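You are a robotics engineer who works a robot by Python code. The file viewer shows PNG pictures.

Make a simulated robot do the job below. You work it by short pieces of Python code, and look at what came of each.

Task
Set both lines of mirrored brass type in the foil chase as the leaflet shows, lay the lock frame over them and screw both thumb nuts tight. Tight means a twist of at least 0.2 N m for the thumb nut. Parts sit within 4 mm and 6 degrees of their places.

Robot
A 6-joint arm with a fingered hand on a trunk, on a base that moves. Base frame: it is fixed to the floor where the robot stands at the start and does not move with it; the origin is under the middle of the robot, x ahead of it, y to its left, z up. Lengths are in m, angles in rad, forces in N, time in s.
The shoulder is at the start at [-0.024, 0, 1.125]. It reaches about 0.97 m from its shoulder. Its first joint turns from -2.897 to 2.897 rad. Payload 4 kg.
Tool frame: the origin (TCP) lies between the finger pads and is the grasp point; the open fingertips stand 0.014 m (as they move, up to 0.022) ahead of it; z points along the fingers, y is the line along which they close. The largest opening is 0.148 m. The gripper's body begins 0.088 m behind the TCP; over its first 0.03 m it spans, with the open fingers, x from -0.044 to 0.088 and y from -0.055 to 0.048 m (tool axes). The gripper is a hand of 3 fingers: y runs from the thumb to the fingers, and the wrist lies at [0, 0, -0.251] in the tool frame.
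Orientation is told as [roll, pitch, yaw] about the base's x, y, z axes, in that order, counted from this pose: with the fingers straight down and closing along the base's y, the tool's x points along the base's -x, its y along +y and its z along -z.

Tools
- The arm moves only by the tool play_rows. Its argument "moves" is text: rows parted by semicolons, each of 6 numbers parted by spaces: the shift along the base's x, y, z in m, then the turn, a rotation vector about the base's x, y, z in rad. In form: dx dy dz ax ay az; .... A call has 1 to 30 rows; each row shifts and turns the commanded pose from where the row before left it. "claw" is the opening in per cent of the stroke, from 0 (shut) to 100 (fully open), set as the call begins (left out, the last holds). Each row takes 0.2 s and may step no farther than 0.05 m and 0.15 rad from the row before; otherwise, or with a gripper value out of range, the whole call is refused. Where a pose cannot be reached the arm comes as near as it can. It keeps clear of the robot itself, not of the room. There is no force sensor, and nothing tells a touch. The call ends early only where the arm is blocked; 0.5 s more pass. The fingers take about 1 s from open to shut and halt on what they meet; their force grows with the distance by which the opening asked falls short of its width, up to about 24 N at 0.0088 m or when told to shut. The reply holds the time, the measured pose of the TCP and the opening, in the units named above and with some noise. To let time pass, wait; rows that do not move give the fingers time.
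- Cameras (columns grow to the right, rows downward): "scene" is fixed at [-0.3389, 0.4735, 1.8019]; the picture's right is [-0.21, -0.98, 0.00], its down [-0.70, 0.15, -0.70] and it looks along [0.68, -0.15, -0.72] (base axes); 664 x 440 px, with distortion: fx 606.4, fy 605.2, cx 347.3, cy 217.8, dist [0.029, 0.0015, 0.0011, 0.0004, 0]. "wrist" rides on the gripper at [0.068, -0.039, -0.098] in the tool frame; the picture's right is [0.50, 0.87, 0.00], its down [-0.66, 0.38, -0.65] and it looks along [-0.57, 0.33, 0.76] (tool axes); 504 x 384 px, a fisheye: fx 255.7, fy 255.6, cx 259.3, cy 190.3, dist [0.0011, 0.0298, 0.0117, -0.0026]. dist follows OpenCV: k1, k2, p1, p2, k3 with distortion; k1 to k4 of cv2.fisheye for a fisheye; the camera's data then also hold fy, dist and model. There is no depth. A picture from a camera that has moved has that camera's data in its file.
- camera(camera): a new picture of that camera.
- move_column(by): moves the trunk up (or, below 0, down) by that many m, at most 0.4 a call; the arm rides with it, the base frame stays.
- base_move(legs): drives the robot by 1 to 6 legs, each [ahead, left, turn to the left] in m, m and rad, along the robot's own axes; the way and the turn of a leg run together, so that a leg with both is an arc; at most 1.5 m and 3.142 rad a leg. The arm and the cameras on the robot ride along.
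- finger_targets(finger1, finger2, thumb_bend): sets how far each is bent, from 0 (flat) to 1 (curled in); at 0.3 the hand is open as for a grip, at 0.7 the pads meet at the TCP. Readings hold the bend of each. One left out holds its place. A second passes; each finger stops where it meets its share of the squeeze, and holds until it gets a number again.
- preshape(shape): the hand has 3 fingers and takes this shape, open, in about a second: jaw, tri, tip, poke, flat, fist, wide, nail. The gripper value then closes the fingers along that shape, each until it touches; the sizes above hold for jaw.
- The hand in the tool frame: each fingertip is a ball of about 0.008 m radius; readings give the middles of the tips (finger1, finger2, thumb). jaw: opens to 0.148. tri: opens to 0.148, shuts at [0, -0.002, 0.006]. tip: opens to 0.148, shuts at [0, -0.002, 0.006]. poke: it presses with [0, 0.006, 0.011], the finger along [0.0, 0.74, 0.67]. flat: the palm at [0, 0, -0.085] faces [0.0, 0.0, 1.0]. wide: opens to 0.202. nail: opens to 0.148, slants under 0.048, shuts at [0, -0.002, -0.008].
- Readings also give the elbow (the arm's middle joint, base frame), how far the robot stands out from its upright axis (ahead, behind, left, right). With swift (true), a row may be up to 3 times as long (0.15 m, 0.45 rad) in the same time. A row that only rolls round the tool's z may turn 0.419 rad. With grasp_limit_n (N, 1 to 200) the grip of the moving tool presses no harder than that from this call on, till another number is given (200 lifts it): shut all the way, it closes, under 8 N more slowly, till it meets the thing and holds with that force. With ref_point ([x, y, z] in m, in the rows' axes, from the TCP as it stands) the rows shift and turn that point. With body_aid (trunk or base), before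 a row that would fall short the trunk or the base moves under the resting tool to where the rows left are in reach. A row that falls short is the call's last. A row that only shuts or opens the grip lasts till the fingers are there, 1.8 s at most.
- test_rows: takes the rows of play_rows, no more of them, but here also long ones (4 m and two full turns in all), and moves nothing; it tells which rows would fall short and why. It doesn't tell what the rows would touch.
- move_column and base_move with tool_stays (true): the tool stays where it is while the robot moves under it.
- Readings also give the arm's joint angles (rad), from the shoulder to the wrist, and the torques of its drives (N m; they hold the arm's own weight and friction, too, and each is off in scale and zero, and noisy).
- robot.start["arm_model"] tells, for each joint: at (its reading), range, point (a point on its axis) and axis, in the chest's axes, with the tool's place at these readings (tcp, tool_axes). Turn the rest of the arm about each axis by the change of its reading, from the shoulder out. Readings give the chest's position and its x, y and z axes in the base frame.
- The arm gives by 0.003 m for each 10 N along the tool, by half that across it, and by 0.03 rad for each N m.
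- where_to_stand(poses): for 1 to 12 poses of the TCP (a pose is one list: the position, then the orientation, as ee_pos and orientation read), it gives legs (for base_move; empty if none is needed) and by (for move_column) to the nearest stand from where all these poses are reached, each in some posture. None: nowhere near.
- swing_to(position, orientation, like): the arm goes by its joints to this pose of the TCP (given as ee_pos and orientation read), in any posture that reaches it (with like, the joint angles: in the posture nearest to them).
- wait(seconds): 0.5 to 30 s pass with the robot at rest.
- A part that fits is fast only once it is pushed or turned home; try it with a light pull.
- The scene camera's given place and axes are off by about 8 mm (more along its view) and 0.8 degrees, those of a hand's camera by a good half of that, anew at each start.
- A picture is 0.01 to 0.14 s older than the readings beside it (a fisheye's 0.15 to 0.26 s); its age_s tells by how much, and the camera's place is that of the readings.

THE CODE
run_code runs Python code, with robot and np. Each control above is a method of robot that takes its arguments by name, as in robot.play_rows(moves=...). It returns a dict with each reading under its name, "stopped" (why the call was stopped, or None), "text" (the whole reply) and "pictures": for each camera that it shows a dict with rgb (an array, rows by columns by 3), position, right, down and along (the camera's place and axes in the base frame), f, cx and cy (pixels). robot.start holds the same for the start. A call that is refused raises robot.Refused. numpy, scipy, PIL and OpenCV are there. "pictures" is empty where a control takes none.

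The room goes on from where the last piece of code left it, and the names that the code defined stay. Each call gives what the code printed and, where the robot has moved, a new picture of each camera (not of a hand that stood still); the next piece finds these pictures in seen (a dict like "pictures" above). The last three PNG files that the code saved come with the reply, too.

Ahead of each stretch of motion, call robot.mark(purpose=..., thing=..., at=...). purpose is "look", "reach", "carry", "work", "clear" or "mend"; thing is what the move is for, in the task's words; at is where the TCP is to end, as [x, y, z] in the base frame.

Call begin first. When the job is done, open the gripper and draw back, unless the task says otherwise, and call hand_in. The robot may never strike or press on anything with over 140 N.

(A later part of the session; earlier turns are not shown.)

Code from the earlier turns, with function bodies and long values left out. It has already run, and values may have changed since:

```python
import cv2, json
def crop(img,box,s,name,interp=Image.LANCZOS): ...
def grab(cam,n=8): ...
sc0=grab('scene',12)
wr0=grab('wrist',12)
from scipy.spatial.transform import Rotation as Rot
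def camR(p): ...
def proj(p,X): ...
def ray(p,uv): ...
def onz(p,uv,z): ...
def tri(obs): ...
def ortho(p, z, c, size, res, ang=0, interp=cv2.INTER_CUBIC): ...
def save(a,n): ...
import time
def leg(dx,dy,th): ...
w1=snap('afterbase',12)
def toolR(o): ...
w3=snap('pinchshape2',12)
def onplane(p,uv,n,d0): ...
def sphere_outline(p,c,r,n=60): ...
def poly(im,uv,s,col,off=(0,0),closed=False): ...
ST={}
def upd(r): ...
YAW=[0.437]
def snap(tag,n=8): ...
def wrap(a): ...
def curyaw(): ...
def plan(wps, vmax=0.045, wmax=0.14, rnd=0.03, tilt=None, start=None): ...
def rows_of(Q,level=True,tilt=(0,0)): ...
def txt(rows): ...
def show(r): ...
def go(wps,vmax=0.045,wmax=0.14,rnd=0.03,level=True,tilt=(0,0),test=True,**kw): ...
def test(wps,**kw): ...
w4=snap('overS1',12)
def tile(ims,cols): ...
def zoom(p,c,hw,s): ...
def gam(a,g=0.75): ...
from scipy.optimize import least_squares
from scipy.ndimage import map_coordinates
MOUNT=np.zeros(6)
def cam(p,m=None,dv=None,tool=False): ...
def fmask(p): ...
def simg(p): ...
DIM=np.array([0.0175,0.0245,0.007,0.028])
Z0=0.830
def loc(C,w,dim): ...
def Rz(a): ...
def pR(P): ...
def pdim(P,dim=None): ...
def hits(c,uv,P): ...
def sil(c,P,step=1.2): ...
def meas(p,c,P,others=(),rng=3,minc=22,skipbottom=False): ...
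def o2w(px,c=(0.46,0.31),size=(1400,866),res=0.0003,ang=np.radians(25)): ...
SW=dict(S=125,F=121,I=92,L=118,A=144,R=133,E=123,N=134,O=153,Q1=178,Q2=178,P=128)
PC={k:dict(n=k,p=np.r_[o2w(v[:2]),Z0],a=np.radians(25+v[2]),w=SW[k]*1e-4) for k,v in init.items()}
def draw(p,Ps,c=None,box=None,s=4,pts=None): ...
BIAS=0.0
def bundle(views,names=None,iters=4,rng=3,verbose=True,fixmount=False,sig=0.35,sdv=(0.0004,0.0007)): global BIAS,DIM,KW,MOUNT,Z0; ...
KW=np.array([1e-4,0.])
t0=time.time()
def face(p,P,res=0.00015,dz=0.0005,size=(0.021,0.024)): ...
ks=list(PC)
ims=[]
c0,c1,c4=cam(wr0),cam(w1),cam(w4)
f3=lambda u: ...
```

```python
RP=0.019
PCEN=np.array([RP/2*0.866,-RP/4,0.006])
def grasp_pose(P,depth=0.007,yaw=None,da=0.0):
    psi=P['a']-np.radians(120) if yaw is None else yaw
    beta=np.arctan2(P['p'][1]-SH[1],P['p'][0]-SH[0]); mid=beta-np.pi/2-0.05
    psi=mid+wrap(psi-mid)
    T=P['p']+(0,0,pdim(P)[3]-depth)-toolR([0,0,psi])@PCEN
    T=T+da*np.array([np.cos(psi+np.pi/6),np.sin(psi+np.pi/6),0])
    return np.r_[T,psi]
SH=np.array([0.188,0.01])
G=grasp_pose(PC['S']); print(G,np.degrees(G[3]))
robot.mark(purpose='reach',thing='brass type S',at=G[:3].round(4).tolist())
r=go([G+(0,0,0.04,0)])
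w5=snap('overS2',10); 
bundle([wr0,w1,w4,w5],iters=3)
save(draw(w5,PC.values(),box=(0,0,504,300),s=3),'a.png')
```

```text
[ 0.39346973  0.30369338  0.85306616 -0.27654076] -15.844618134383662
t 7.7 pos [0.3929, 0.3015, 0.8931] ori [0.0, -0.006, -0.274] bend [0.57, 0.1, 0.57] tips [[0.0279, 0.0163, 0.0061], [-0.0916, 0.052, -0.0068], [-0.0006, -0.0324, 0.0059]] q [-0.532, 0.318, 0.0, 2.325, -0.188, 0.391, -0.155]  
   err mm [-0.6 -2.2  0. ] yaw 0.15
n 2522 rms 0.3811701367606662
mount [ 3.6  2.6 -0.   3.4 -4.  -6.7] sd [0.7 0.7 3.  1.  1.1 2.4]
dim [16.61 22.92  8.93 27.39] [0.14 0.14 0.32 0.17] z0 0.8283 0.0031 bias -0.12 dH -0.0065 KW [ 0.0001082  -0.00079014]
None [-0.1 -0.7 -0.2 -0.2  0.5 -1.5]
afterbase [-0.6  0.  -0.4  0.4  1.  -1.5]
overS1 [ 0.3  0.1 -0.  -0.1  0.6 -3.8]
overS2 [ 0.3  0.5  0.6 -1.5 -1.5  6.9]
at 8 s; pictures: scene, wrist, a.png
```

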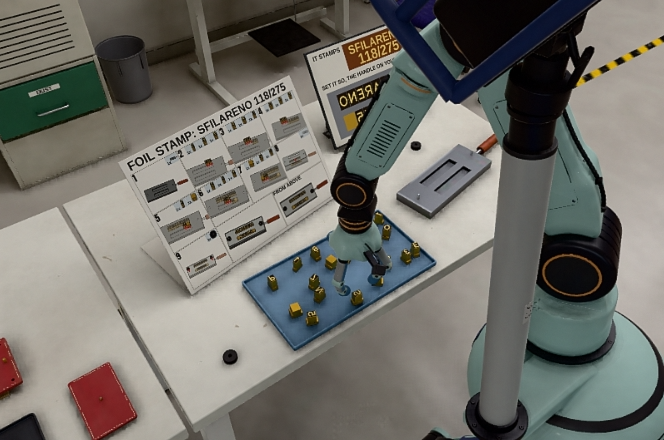

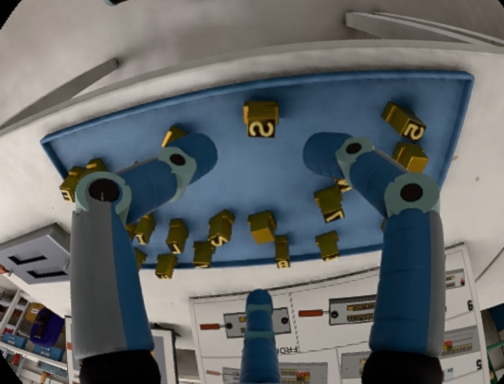

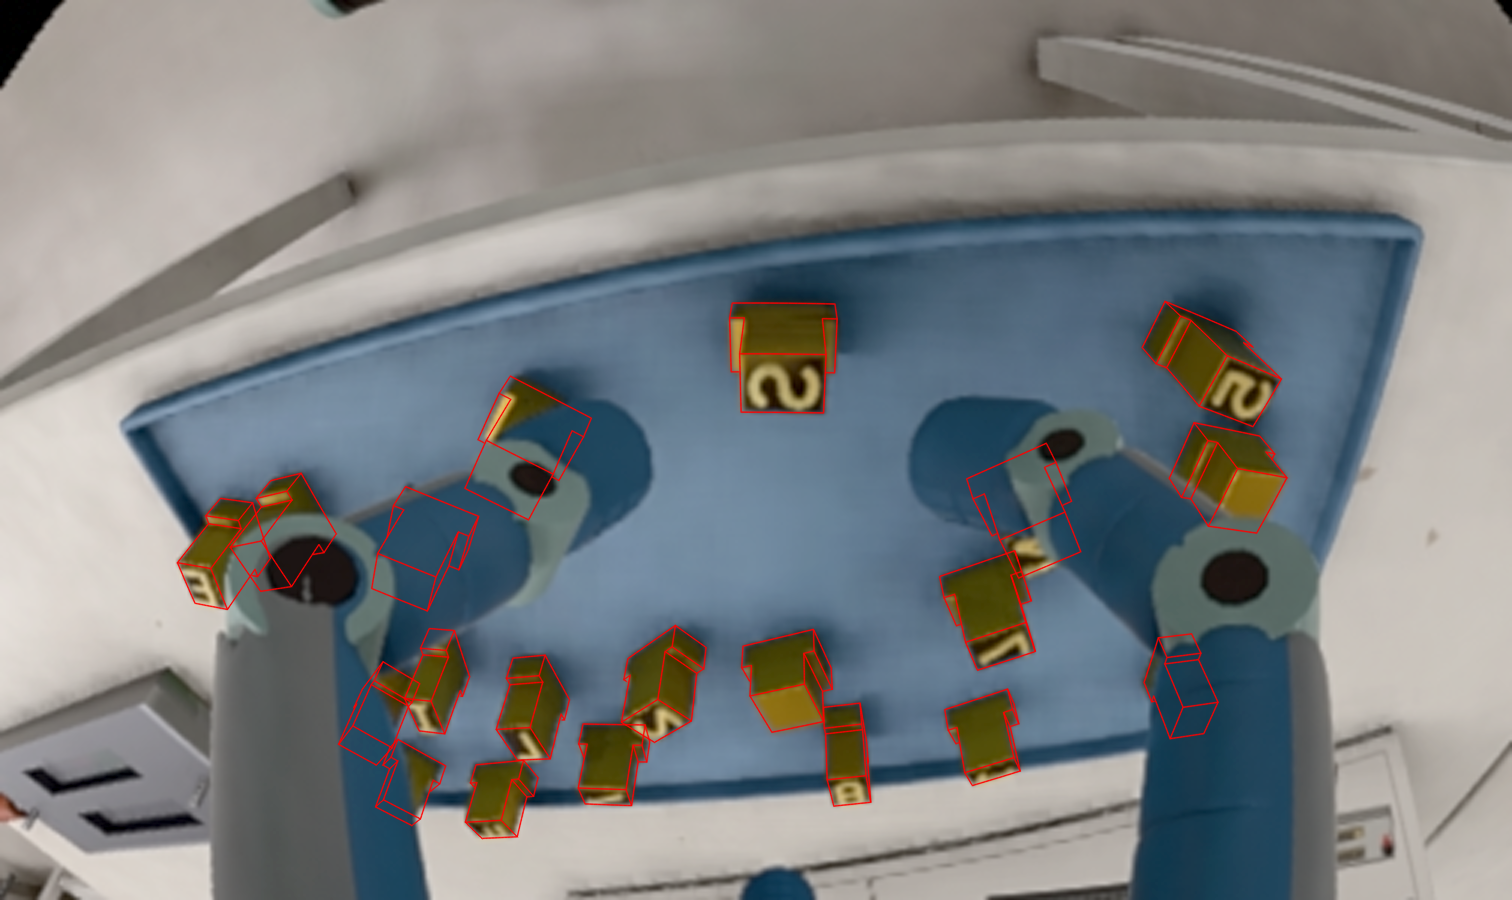

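```python
r=upd(robot.finger_targets(finger1=0.615,thumb_bend=0.615)); show(r)
w6=snap('overS3',10)
print(w5['position'],w6['position'],w5['right'],w6['right'])
for p in (wr0,w1,w4): p['dv']=np.zeros(6)
bundle([wr0,w1,w4,w6],iters=3,sdv=(0.0005,0.002))
save(tile([gam(zoom(p,(262,140),60,6)) for p in (w5,w6)],2),'a.png')
```

```text
t 8.6 pos [0.3931, 0.3016, 0.8933] ori [-0.001, -0.005, -0.272] bend [0.61, 0.1, 0.61] tips [[0.0211, 0.0128, 0.0063], [-0.0916, 0.052, -0.0068], [-0.0007, -0.025, 0.0064]] q [-0.531, 0.316, 0.0, 2.323, -0.185, 0.391, -0.162]  
[0.3161 0.2823 0.9904] [0.3159 0.2812 0.99  ] [-0.2459  0.9693 -0.0044] [-0.2493  0.9684 -0.0014]
n 2450 rms 0.26411363143629496
mount [ 3.  -0.6 -0.  -1.1 -0.2  0.2] sd [0.9 0.8 3.  1.4 1.5 3.3]
dim [16.64 23.02  8.92 27.45] [0.13 0.14 0.33 0.18] z0 0.8286 0.0031 bias -0.12 dH -0.0064 KW [ 0.00010936 -0.0008506 ]
None [ 0.1 -0.   0.  -0.5 -0.2 -1.3]
afterbase [-0.  -0.2 -0.3  1.1 -0.   1.1]
overS1 [-0.   0.1  0.6 -0.6 -0.1 -1. ]
overS3 [-0.   0.2 -0.3  0.2  0.2  1.1]
at 9 s; pictures: scene, wrist, a.png
```

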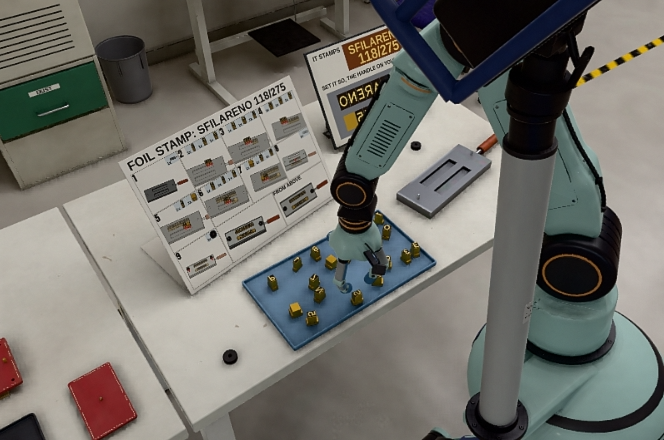

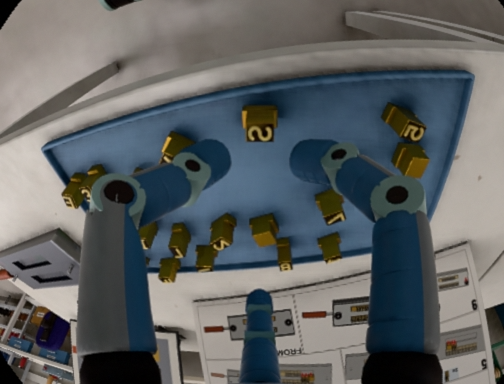

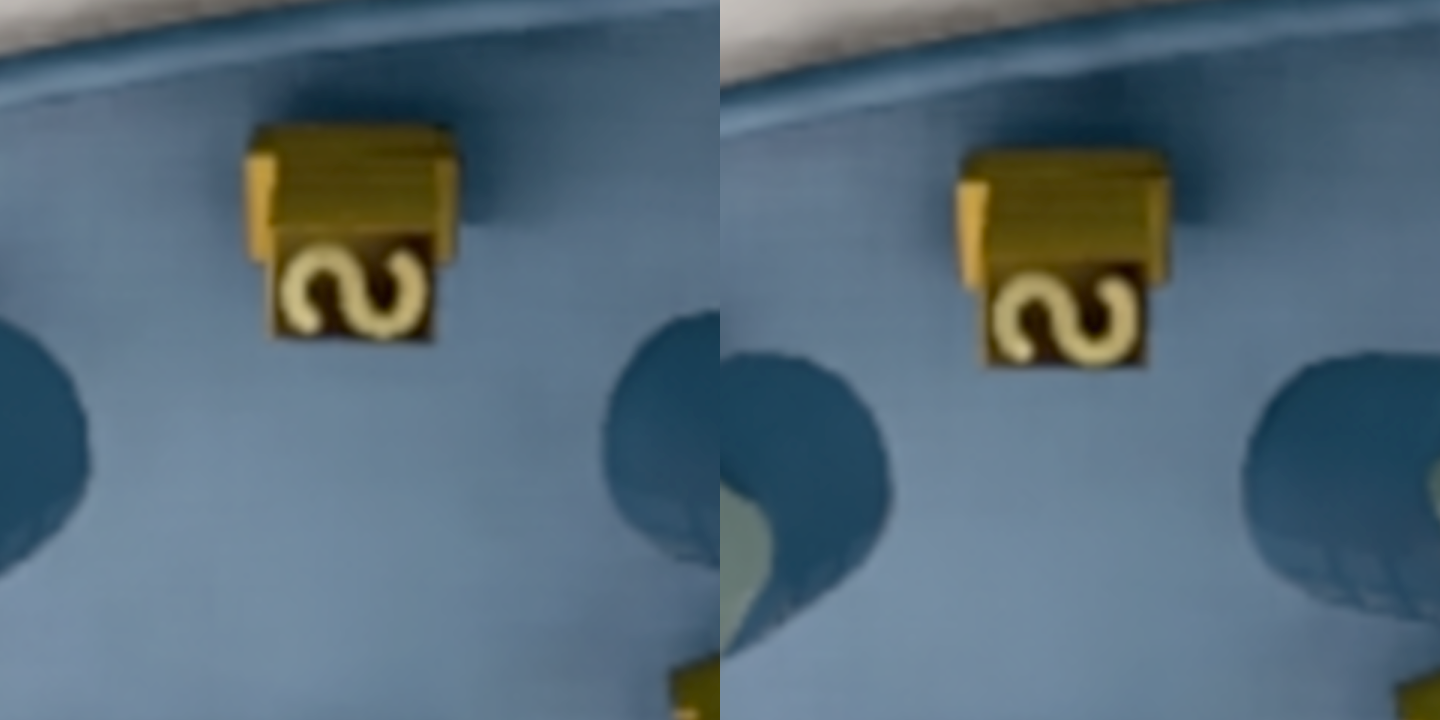

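```python
def tipfit(p,i,a0,a1,verbose=True):
    c=cam(p,tool=True); t=p['tips'][i]; u=proj(c,t); g=p['rgb'].astype(np.float32)
    R0=255.7*0.008/np.linalg.norm(t-c['position']); pts=[]
    for a in np.radians(np.linspace(a0,a1,40)):
        d=np.array([np.cos(a),-np.sin(a)]); s=np.arange(R0-9,R0+8,0.2); X=u+s[:,None]*d
        v=map_coordinates(g[...,0]+g[...,1],[X[:,1],X[:,0]],order=1); gr=v[8:]-v[:-8]; j=gr.argmax(); w=np.maximum(gr-0.5*gr[j],0)*(abs(np.arange(len(gr))-j)<8)
        if gr[j]>15: pts.append(u+(w@s[4:-4])/w.sum()*d)
    pts=np.array(pts); D=ray(c,pts); e=np.array([t[0],t[1],0]); e/=np.linalg.norm(e)
    def f(x):
        X=e*x[0]+(0,0,x[1])-c['position']; return np.linalg.norm(np.cross(D,X),axis=1)-x[2]
    x=least_squares(lambda y:f(y/1000)*1000,[np.hypot(*t[:2])*1000,t[2]*1000,8],loss='soft_l1',f_scale=0.2)
    if verbose: print(p.get('tag'),i,'read r,z',(np.array([np.hypot(*t[:2]),t[2]])*1000).round(1),'fit r,z,R',x.x.round(1),'rms',np.std(x.fun).round(2))
    return x.x
for p in (wr0,w4,w6):
    tipfit(p,0,80,210); tipfit(p,2,-30,100)
ims=[]
for p in (wr0,w6):
    c=cam(p,tool=True)
    for t in p['tips']:
        u=proj(c,t); im=gam(zoom(p,u,30,6)).copy(); poly(im,sphere_outline(c,t,0.008),6,(255,0,0),u-30+0.5-0.5/6); ims.append(im)
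save(tile(ims,3),'a.png')
```

```text
None 0 read r,z [82.7  6.2] fit r,z,R [84.9  1.7  8.9] rms 0.08
None 2 read r,z [82.1  6.4] fit r,z,R [84.1  1.9 10.5] rms 0.07
overS1 0 read r,z [32.3  6.1] fit r,z,R [36.6  3.1 10.3] rms 0.09
overS1 2 read r,z [32.4  5.9] fit r,z,R [34.6  2.8 11.2] rms 0.6
overS3 0 read r,z [24.7  6.3] fit r,z,R [29.7  1.6 11. ] rms 0.07
overS3 2 read r,z [25.   6.4] fit r,z,R [27.   3.9 10.8] rms 0.08
at 9 s; pictures: a.png
```

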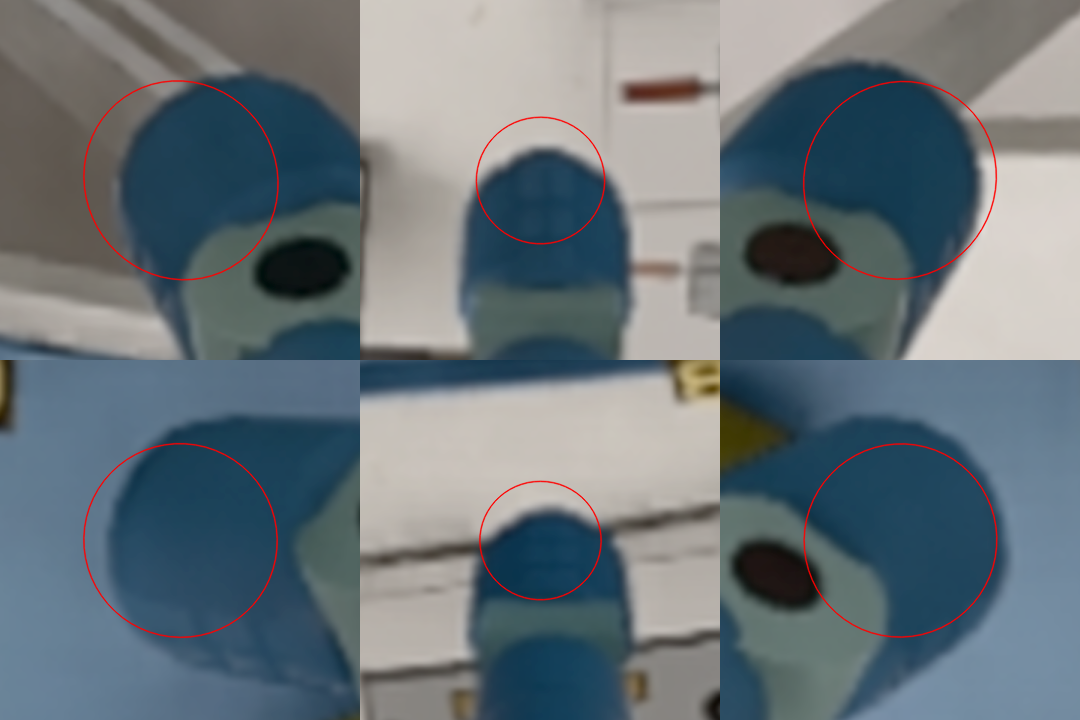

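```python
RP=0.0204; PCEN=np.array([RP/2*0.866,-RP/4,0.006])+0.0008*np.array([0.5,0.866,0])
def go(wps,vmax=0.045,wmax=0.14,rnd=0.03,level=True,tilt=(0,0),hold=0,quiet=False,**kw):
    Q=plan(wps,vmax,wmax,rnd); rows=rows_of(Q,level,tilt)+[np.zeros(6)]*hold
    for i in range(0,len(rows),30):
        r=robot.play_rows(moves=txt(rows[i:i+30]),**kw); upd(r)
        if r['stopped']: break
    YAW[0]=Q[-1,3]
    if not quiet or r['stopped']: show(r)
    print('   err mm',((np.array(r['ee_pos'])-Q[-1,:3])*1000).round(1),'yaw',round(np.degrees(wrap(r['orientation'][2]-Q[-1,3])),2),'rp',r['orientation'][:2])
    return r
G=grasp_pose(PC['S'],depth=0.008); print(G,np.degrees(G[3]))
r=go([G],vmax=0.02,hold=1,grasp_limit_n=10)
w7=snap('atS',8)
save(draw(w7,[PC['S']],box=(180,90,340,220),s=7),'a.png')
```

```text
[ 0.3926531   0.30184474  0.85402461 -0.27061485] -15.505088886340223
t 9.8 pos [0.3932, 0.3014, 0.8541] ori [-0.001, -0.005, -0.272] bend [0.61, 0.1, 0.61] tips [[0.0211, 0.0128, 0.0063], [-0.0916, 0.052, -0.0068], [-0.0007, -0.025, 0.0064]] q [-0.522, 0.426, 0.0, 2.321, -0.246, 0.286, -0.106]  
   err mm [ 0.5 -0.4  0.1] yaw -0.08 rp [-0.001, -0.005]
at 10 s; pictures: scene, wrist, a.png
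```

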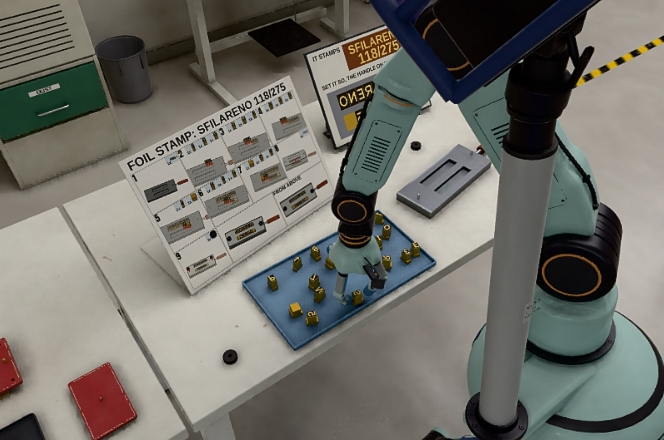

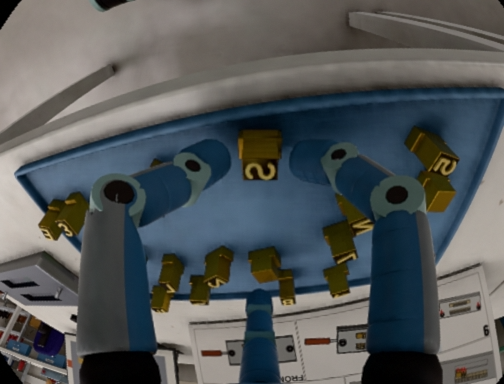

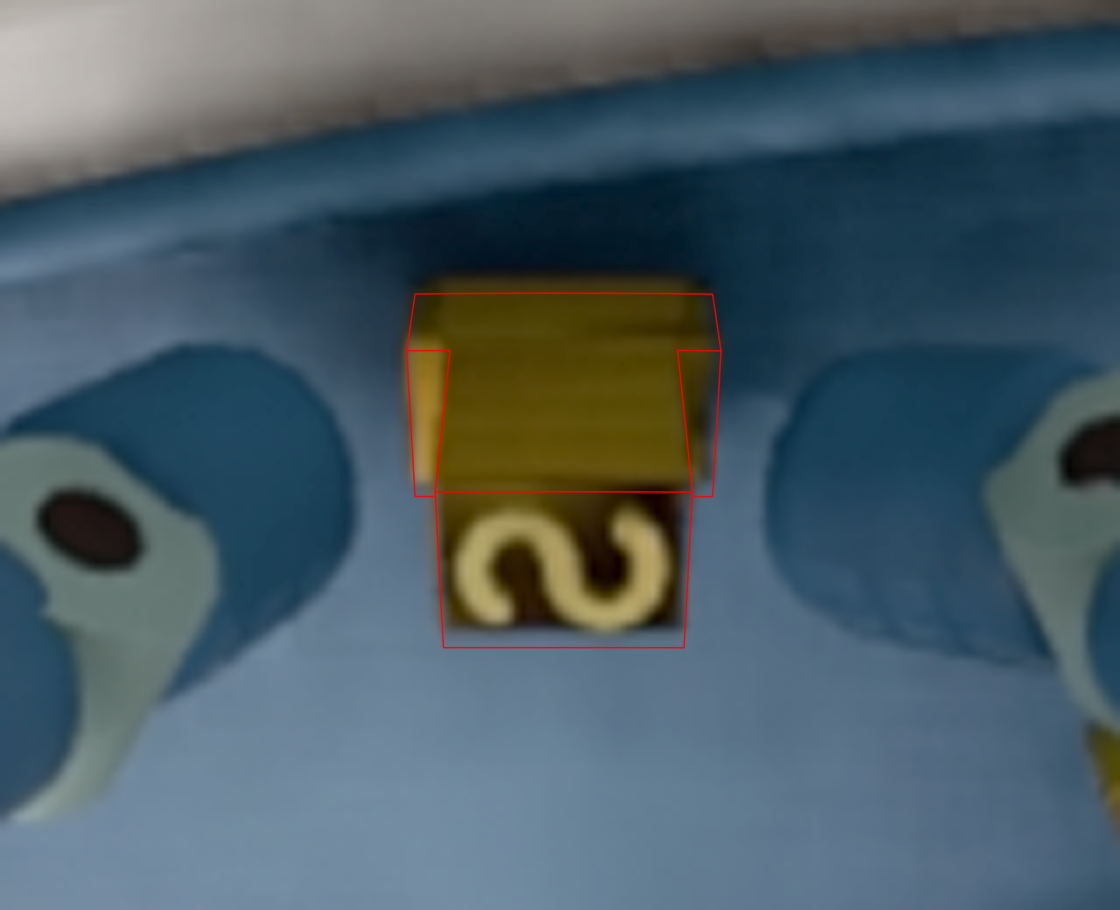

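```python
r=upd(robot.finger_targets(finger1=0.68,thumb_bend=0.68)); show(r); print(r['width'])
w8=snap('pinchS',8)
save(draw(w8,[PC['S']],box=(180,90,340,220),s=7),'a.png')
```

```text
t 11.1 pos [0.393, 0.3011, 0.8545] ori [-0.001, -0.005, -0.272] bend [0.62, 0.1, 0.68] tips [[0.0172, 0.0119, 0.0094], [-0.0916, 0.052, -0.0068], [-0.0003, -0.0096, 0.006]] q [-0.522, 0.424, 0.0, 2.323, -0.244, 0.288, -0.108]  
0.0138
at 11 s; pictures: scene, wrist, a.png
```

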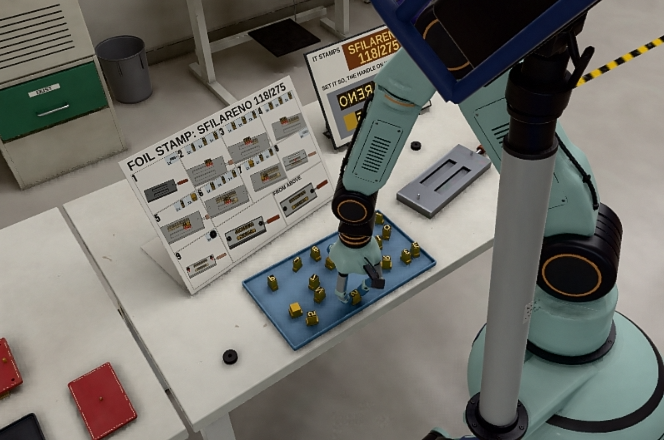

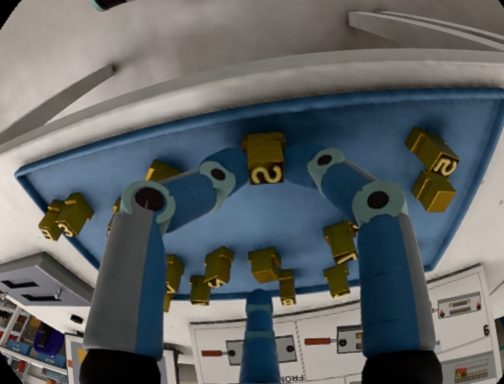

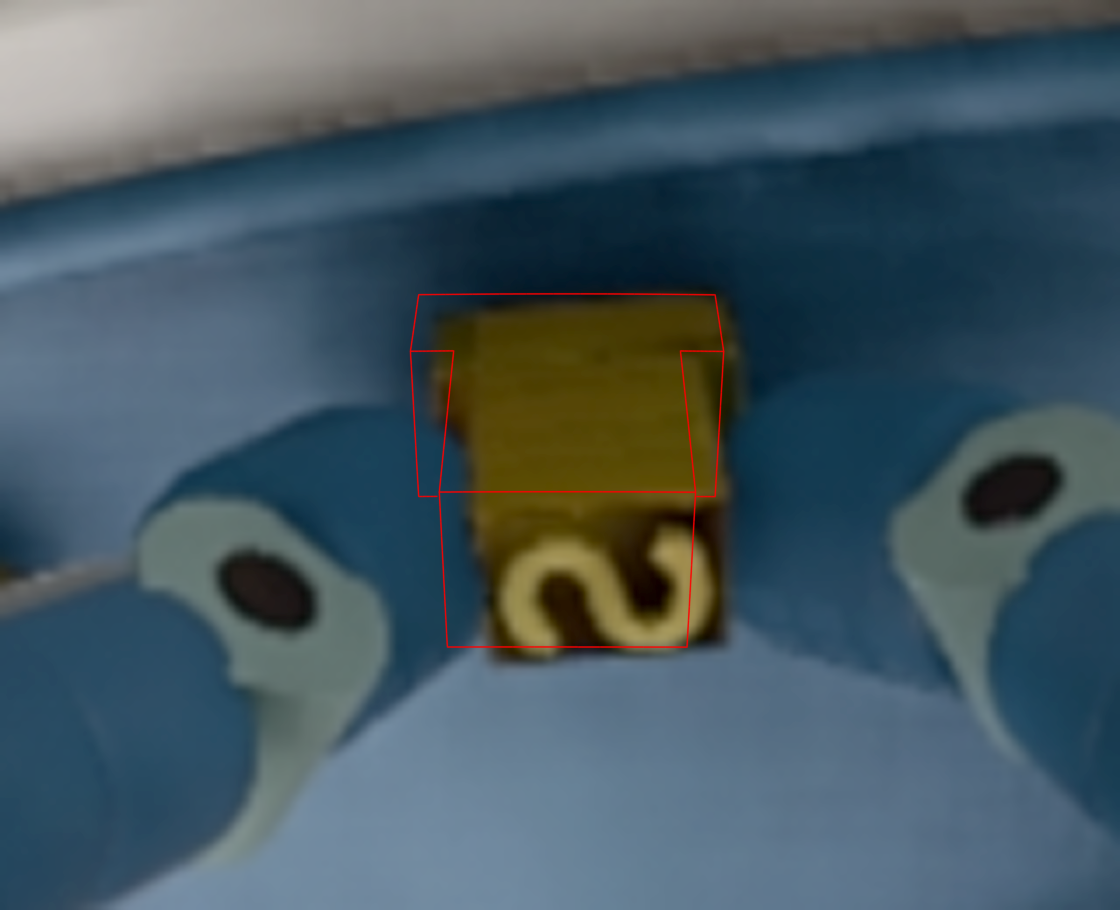

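```python
r=upd(robot.wait(seconds=0.5)); show(r); print(r['width'])
w9=snap('pinchS2',8)
save(draw(w9,[PC['S']],box=(180,90,340,220),s=7),'a.png')
```

```text
t 11.6 pos [0.393, 0.3013, 0.8543] ori [-0.001, -0.005, -0.272] bend [0.61, 0.1, 0.68] tips [[0.0197, 0.0135, 0.0106], [-0.0916, 0.052, -0.0068], [-0.0004, -0.0079, 0.0042]] q [-0.522, 0.424, 0.0, 2.323, -0.244, 0.286, -0.108]  
0.0141
at 12 s; pictures: scene, wrist, a.png
```

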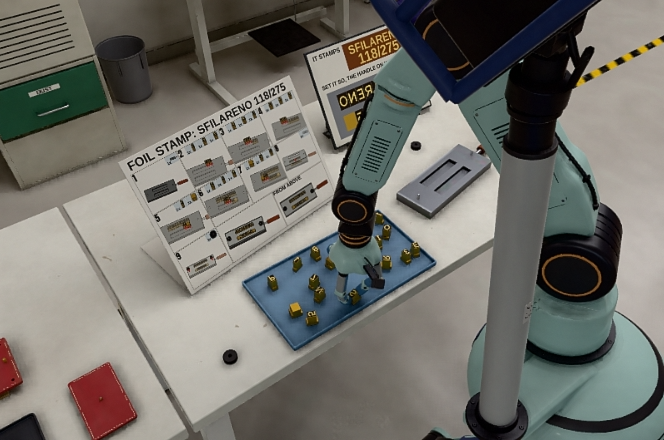

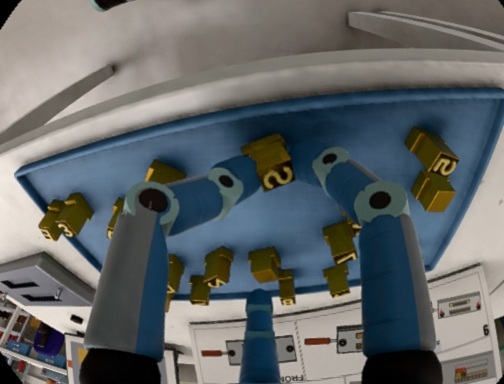

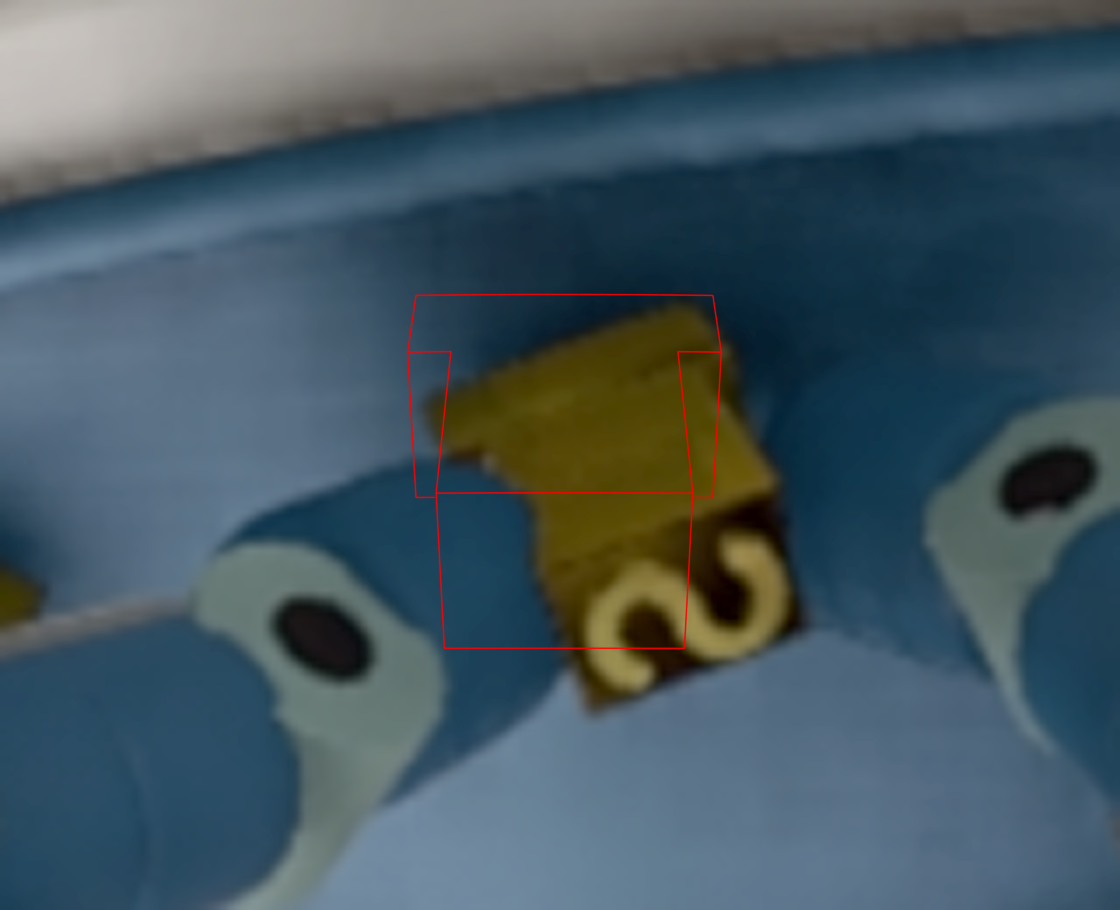

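```python
robot.mark(purpose='mend',thing='brass type S',at=G[:3].round(4).tolist())
r=upd(robot.finger_targets(finger1=0.615,thumb_bend=0.615)); show(r); print(r['width'])
w10=snap('reopenS',8)
def fit1(p,P,others=(),free='xya',c=None,iters=5,rng=4,prior=None,sig=0.3,verbose=True,skipbottom=False):
    # free: subset of x y z a r(roll about world x) p(pitch about world y) w
    c=cam(p) if c is None else c; P=dict(P); P['p']=P['p'].copy(); P['tilt']=P.get('tilt',np.zeros(3)).copy(); P0=dict(P)
    pr=dict(x=.01,y=.01,z=.003,a=.3,r=.1,p=.1,w=.0005); pr.update(prior or {})
    def mk(v):
        d=dict(zip(free,v*np.array([pr[k] for k in free]))); Q=dict(P0)
        Q['a']=P0['a']+d.get('a',0); Q['tilt']=P0['tilt']+(d.get('r',0),d.get('p',0),0); Q['w']=P0['w']+d.get('w',0)
        g=np.array([0,0,pdim(P0)[3]-0.006])
        Q['p']=P0['p']+pR(P0)@g+(d.get('x',0),d.get('y',0),d.get('z',0))-pR(Q)@g
        return Q
    v=np.zeros(len(free)); oth=[O for O in others if O['n']!=P['n']]
    for it in range(iters):
        C,uv,N=meas(p,c,P,oth,rng=rng if it<iters-2 else 2,skipbottom=skipbottom)
        if len(C)<8: print('few points',P['n']); return P
        def f(v):
            Q=mk(v); e=(((proj(c,loc(C,Q['w'],pdim(Q))@pR(Q).T+Q['p'])-uv)*N).sum(1)+BIAS)/sig
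            return np.r_[np.sign(e)*np.sqrt(2*np.log1p(e*e/2))*0.5,v]
        s=least_squares(f,v,diff_step=None,x_scale=0.05); v=s.x; P=mk(v)
    sd=np.sqrt(np.diag(np.linalg.inv(s.jac.T@s.jac)))*np.array([pr[k] for k in free])
    P['pts']=uv
    if verbose: print(P['n'],'n',len(C),'rms',round(np.std(s.fun[:len(C)])*2*sig,2),{k:(round(a*1000,2) if k in 'xyzw' else round(np.degrees(a),1),round(b*1000,2) if k in 'xyzw' else round(np.degrees(b),1)) for k,a,b in zip(free,(v*np.array([pr[k] for k in free])).tolist(),sd.tolist())})
    return P
P=fit1(w10,PC['S'],rng=6)
save(draw(w10,[P],box=(180,90,340,220),s=6),'a.png')
```

```text
t 12.7 pos [0.3931, 0.3012, 0.8539] ori [-0.001, -0.005, -0.272] bend [0.6, 0.1, 0.61] tips [[0.0226, 0.0124, 0.0067], [-0.0916, 0.052, -0.0068], [-0.0002, -0.0236, 0.0053]] q [-0.522, 0.426, 0.0, 2.321, -0.246, 0.286, -0.105]  
0.0282
S n 114 rms 0.21 {'x': (-0.37, 0.06), 'y': (4.77, 0.05), 'a': (np.float64(6.3), np.float64(0.5))}
at 13 s; pictures: scene, wrist, a.png
```

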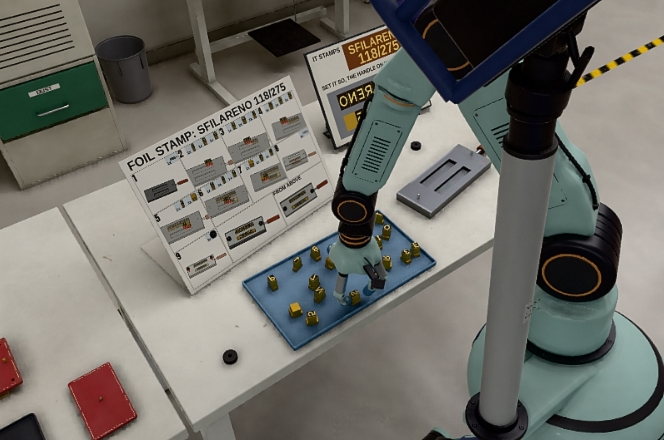

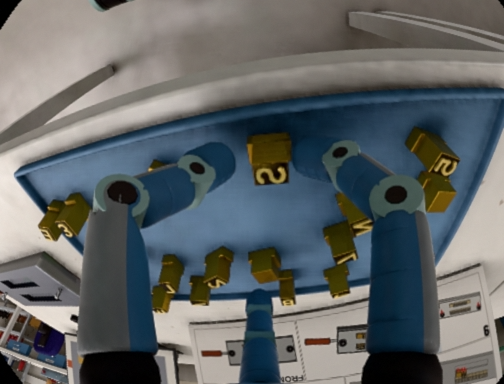

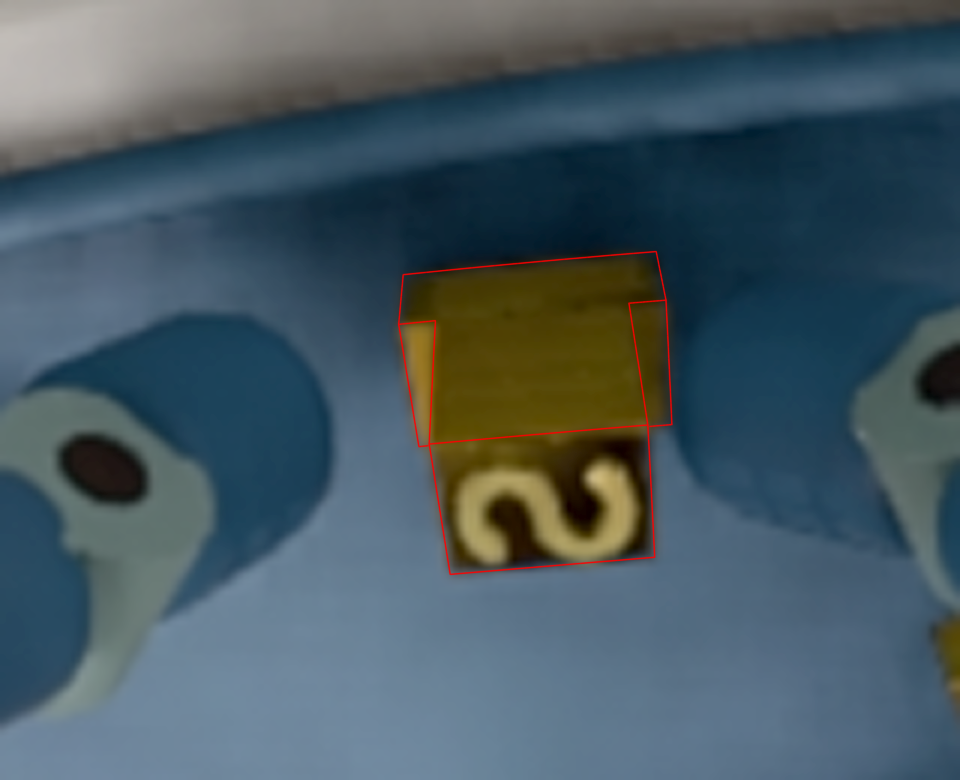

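```python
PC['S'].update(p=P['p'],a=P['a'])
G=grasp_pose(PC['S'],depth=0.008); print(G,np.degrees(G[3]))
r=go([G],vmax=0.02)
r=upd(robot.finger_targets(finger1=0.653,thumb_bend=0.653)); show(r); print(r['width'])
w11=snap('pinchS3',8)
P=fit1(w11,PC['S'],rng=5)
save(draw(w11,[P],box=(180,90,340,220),s=6),'a.png')
```

```text
[ 0.39203076  0.30770787  0.85402461 -0.16083211] -9.215000957491018
t 13.4 pos [0.3915, 0.3071, 0.8549] ori [-0.002, 0.004, -0.167] bend [0.61, 0.1, 0.61] tips [[0.022, 0.0109, 0.0062], [-0.0916, 0.052, -0.0068], [-0.0001, -0.0258, 0.0058]] q [-0.529, 0.433, 0.0, 2.306, -0.215, 0.3, -0.236]  
   err mm [-0.5 -0.6  0.9] yaw -0.35 rp [-0.002, 0.004]
t 14.7 pos [0.3916, 0.3069, 0.8548] ori [-0.002, 0.004, -0.169] bend [0.65, 0.1, 0.64] tips [[0.0147, 0.0089, 0.0063], [-0.0916, 0.052, -0.0068], [0.0007, -0.0183, 0.0049]] q [-0.529, 0.433, 0.0, 2.306, -0.213, 0.298, -0.234]  
0.0155
S n 87 rms 0.28 {'x': (0.75, 0.07), 'y': (0.49, 0.06), 'a': (np.float64(-0.8), np.float64(0.5))}
at 15 s; pictures: scene, wrist, a.png
```

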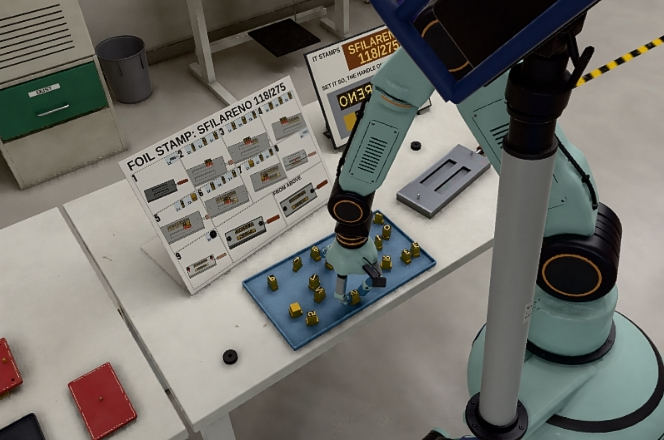

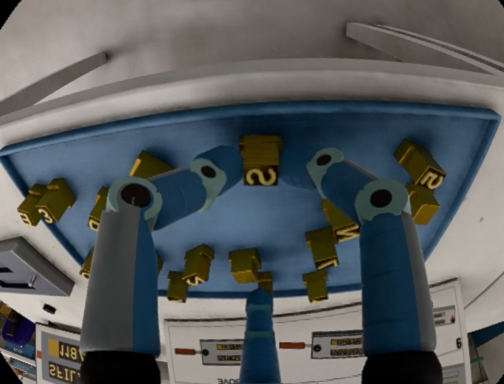

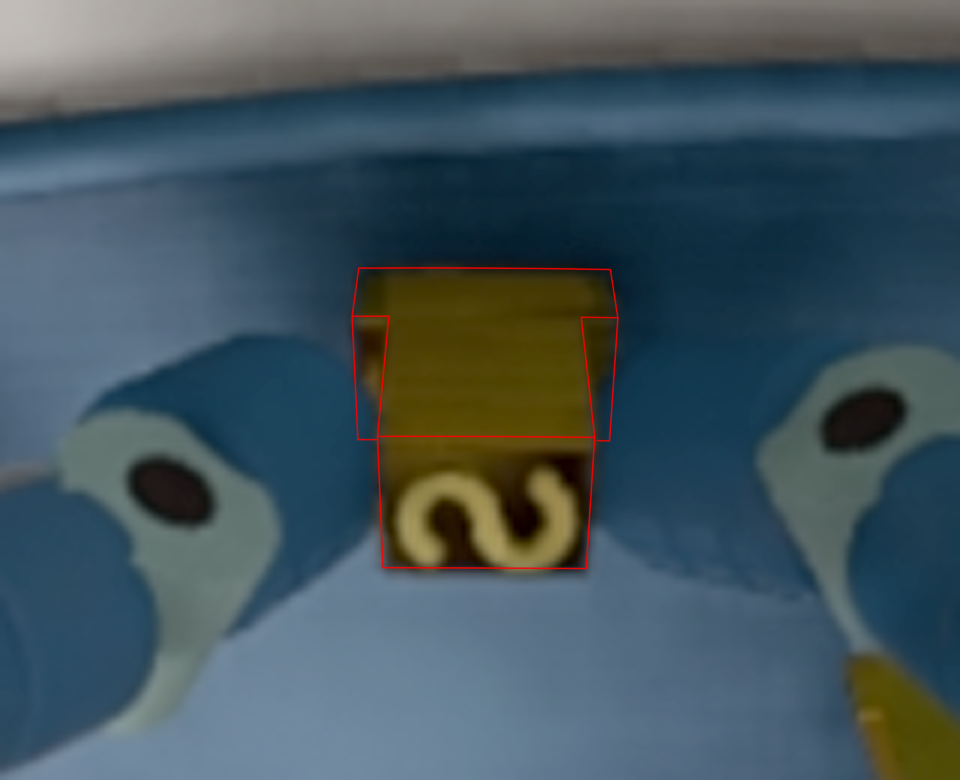

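```python
def toTool(P,p):
    c=cam(p); ct=cam(p,tool=True)
    Rt=camR(c).T@camR(ct); t=c['position']-Rt@ct['position']
    return dict(R=Rt.T@pR(P),p=Rt.T@(P['p']-t),n=P['n'],w=P['w'],dH=P.get('dH',0))
def fromTool(Hd,tp,to):
    Rt=toolR(to); R=Rt@Hd['R']; a=np.arctan2(R[1,1],R[0,1])
    return dict(n=Hd['n'],w=Hd['w'],dH=Hd['dH'],p=np.array(tp)+Rt@Hd['p'],a=a,tilt=Rot.from_matrix(R@Rz(a-np.pi/2).T).as_rotvec())
HD=toTool(P,w11); print(HD)
robot.mark(purpose='carry',thing='brass type S',at=[0.73,-0.02,0.875])
cur=np.r_[ST['ee_pos'],curyaw()]
r=go([cur+(0,0,0.05,0)],vmax=0.02,hold=1)
w12=snap('liftS',8)
P=fit1(w12,fromTool(HD,w12['tp'],w12['to']),free='xyzarp',rng=5)
save(draw(w12,[P],box=(180,90,340,220),s=6),'a.png')
```

```text
{'R': array([[-8.69273431e-01,  4.94315388e-01,  3.99998933e-03],
       [ 4.94311400e-01,  8.69282601e-01, -1.99998267e-03],
       [-4.46574334e-03,  2.38708532e-04, -9.99990000e-01]]), 'p': array([ 0.00814942, -0.00295442,  0.02626214]), 'n': 'S', 'w': np.float64(0.013007201527879106), 'dH': 0}
t 15.9 pos [0.3911, 0.3073, 0.9046] ori [0.002, 0.005, -0.16] bend [0.65, 0.1, 0.66] tips [[0.0147, 0.0089, 0.0063], [-0.0916, 0.052, -0.0068], [0.0006, -0.0169, 0.0057]] q [-0.539, 0.295, 0.0, 2.306, -0.152, 0.431, -0.298]  
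   err mm [-0.5  0.4 -0.2] yaw 0.52 rp [0.002, 0.005]
S n 84 rms 0.2 {'x': (0.82, 0.64), 'y': (0.4, 0.24), 'z': (0.18, 0.82), 'a': (np.float64(-1.3), np.float64(0.8)), 'r': (np.float64(1.0), np.float64(0.6)), 'p': (np.float64(2.3), np.float64(0.8))}
at 16 s; pictures: scene, wrist, a.png
```

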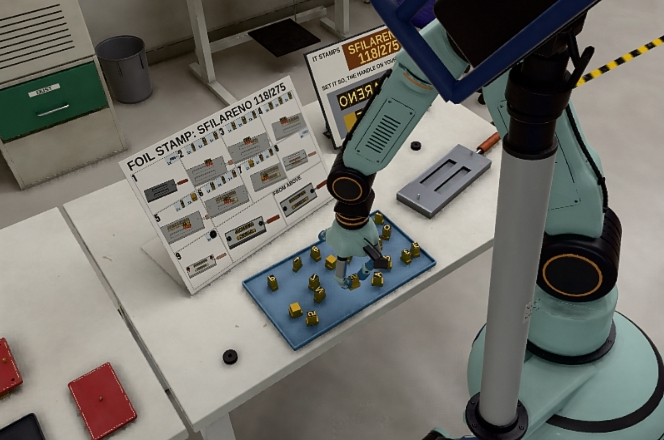

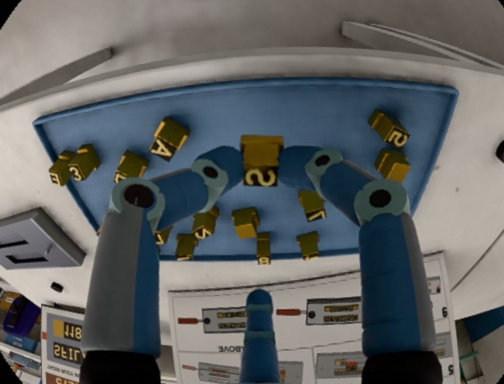

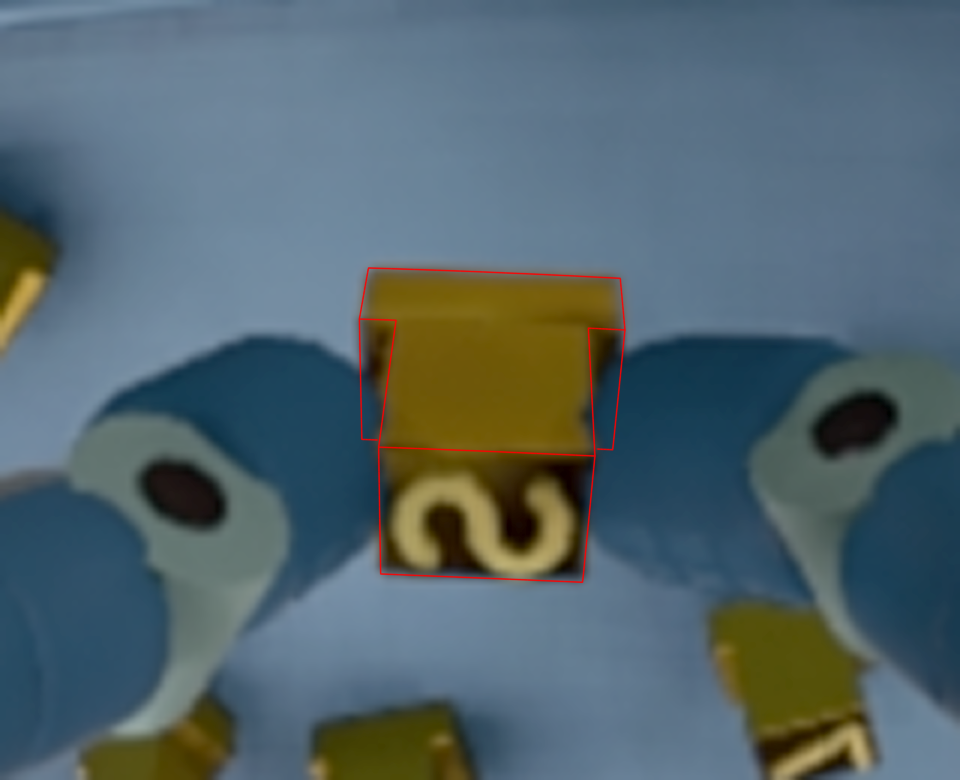

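```python
HD=toTool(P,w12)
for k in PC: PC[k]['gone']=False
PC['S']['gone']=True
c0,c1=cam(wr0),cam(w1)
for n,a,b in[('chFL',(653,518),(516,86)),('chRL',(672,627),(477,258)),('chRR',(388,641),(122,187)),('chFR',(340,550),(119,27))]: print(n,tri([(c0,f3(a)),(c1,f3(b))]))
ims=[ortho(cam(p),0.843,(0.6944,0.0106),(0.30,0.12),0.00022,ang=np.radians(36.3),interp=cv2.INTER_LANCZOS4) for p in (w1,wr0)]
save(tile(ims,1),'a.png')
```

```text
chFL (array([0.5753509 , 0.08504038, 0.84342914]), [array([-0.2,  0. ]), array([0.2, 0. ])])
chRL (array([0.65743465, 0.1391778 , 0.84668415]), [array([ 0.6, -0.2]), array([-0.8, -0.1])])
chRR (array([ 0.80626405, -0.06383713,  0.8416955 ]), [array([-0.,  0.]), array([ 0., -0.])])
chFR (array([ 0.72665596, -0.12010653,  0.83968472]), [array([-0.2,  0.1]), array([ 0.2, -0. ])])
at 16 s; pictures: a.png
```

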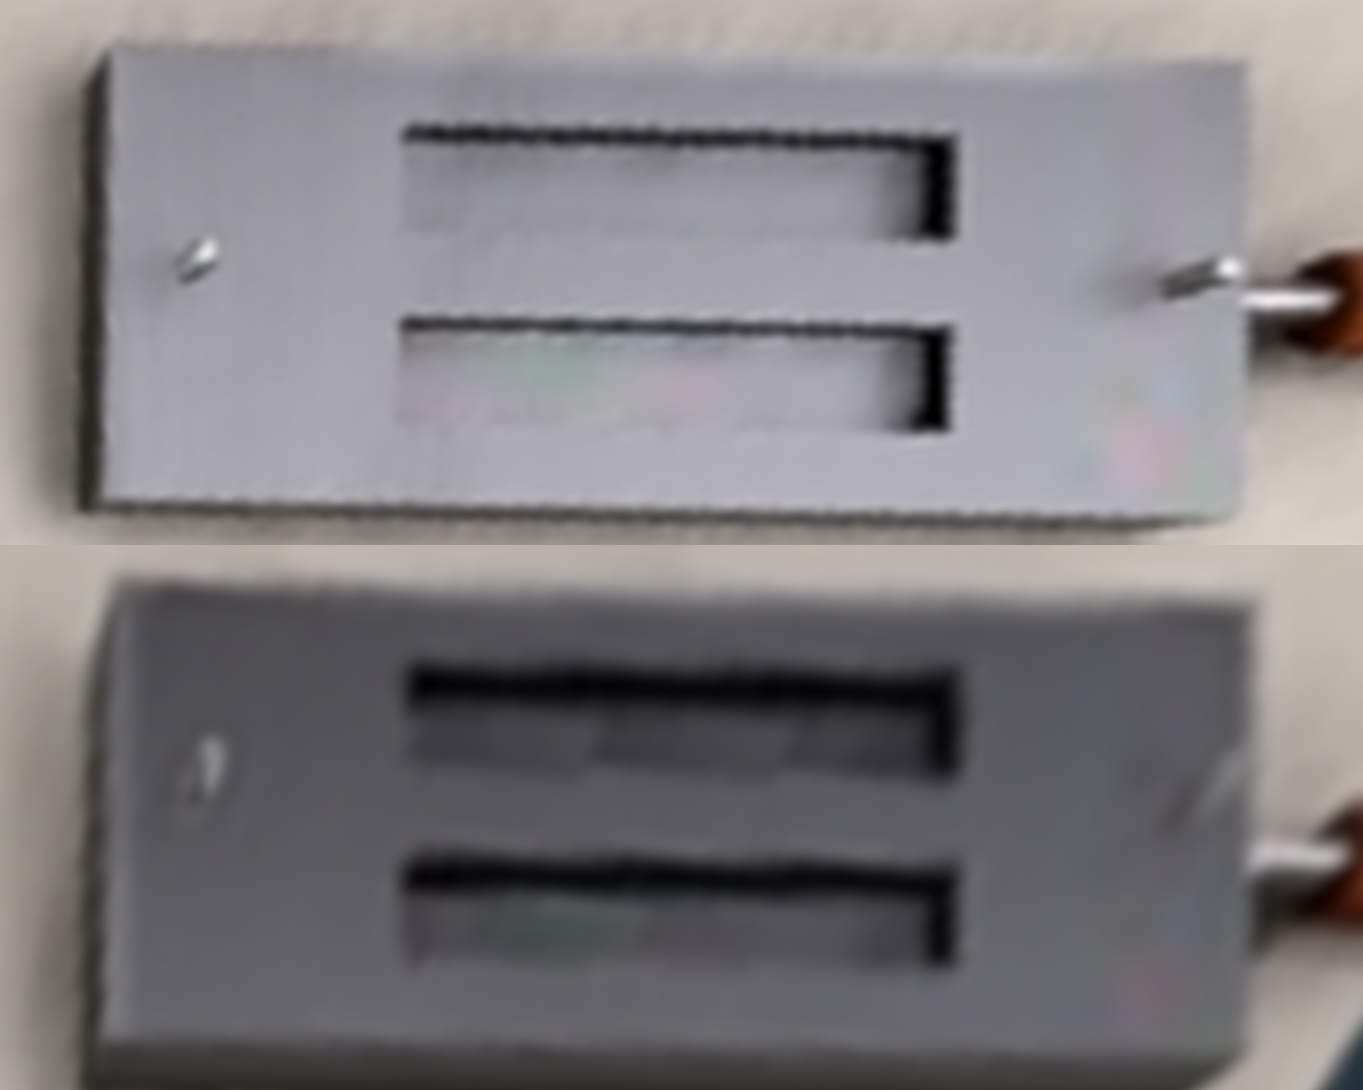

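```python
CH=dict(o=np.array([0.6918,0.0100,0.843]),a=np.radians(35.4),L=0.121,W=0.0238,pitch=0.0423,dep=0.007,LL=0.25,WW=0.10)
def ch2w(X,ch=None): ch=ch or CH; return np.asarray(X)@Rz(ch['a']-np.pi/2).T+ch['o']
def w2ch(X,ch=None): ch=ch or CH; return (np.asarray(X)-ch['o'])@Rz(ch['a']-np.pi/2)
def place_pose(Hd,X,row,h,tilt=(0,0)):
    # TCP pose that puts the middle of the held piece's foot at chase X, in row (+1 far, -1 near), h above the chase top
    psi=np.radians(-85)
    for i in range(3):
        Q=fromTool(Hd,(0,0,0),[tilt[0],tilt[1],psi]); psi+=wrap(2*(CH['a']-Q['a']))/2
    Q=fromTool(Hd,(0,0,0),[tilt[0],tilt[1],psi])
    return np.r_[ch2w((X,row*CH['pitch']/2,h))-Q['p'],psi]
T=place_pose(HD,0.053,1,0.03); print(T,np.degrees(T[3]))
cur=np.r_[ST['ee_pos'],curyaw()]; mid=(cur+T)/2; mid[2]=0.92
test([mid,T])
r=go([mid,T],rnd=0.2,hold=2)
w13=snap('overChase',10); sc13=grab('scene',3)
crop(w13['rgb'],(0,0,504,384),3,'a.png')
```

```text
[ 0.74296364 -0.02893799  0.89906269 -1.44630978] -82.86744613701833
13 every row is in reach
fingertips at the last pose, as now bent (base frame): [[0.75, -0.012, 0.893], [0.806, -0.112, 0.906], [0.726, -0.03, 0.893]]
t 18.9 pos [0.7454, -0.0272, 0.8977] ori [0.002, -0.006, -1.447] bend [0.65, 0.1, 0.66] tips [[0.0147, 0.0089, 0.0063], [-0.0916, 0.052, -0.0068], [0.0006, -0.0169, 0.0057]] q [0.508, 0.656, 0.0, 1.59, 0.086, 0.778, -0.25]  
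   err mm [ 2.4  1.7 -1.4] yaw -0.04 rp [0.002, -0.006]
at 19 s; pictures: scene, wrist, a.png
```

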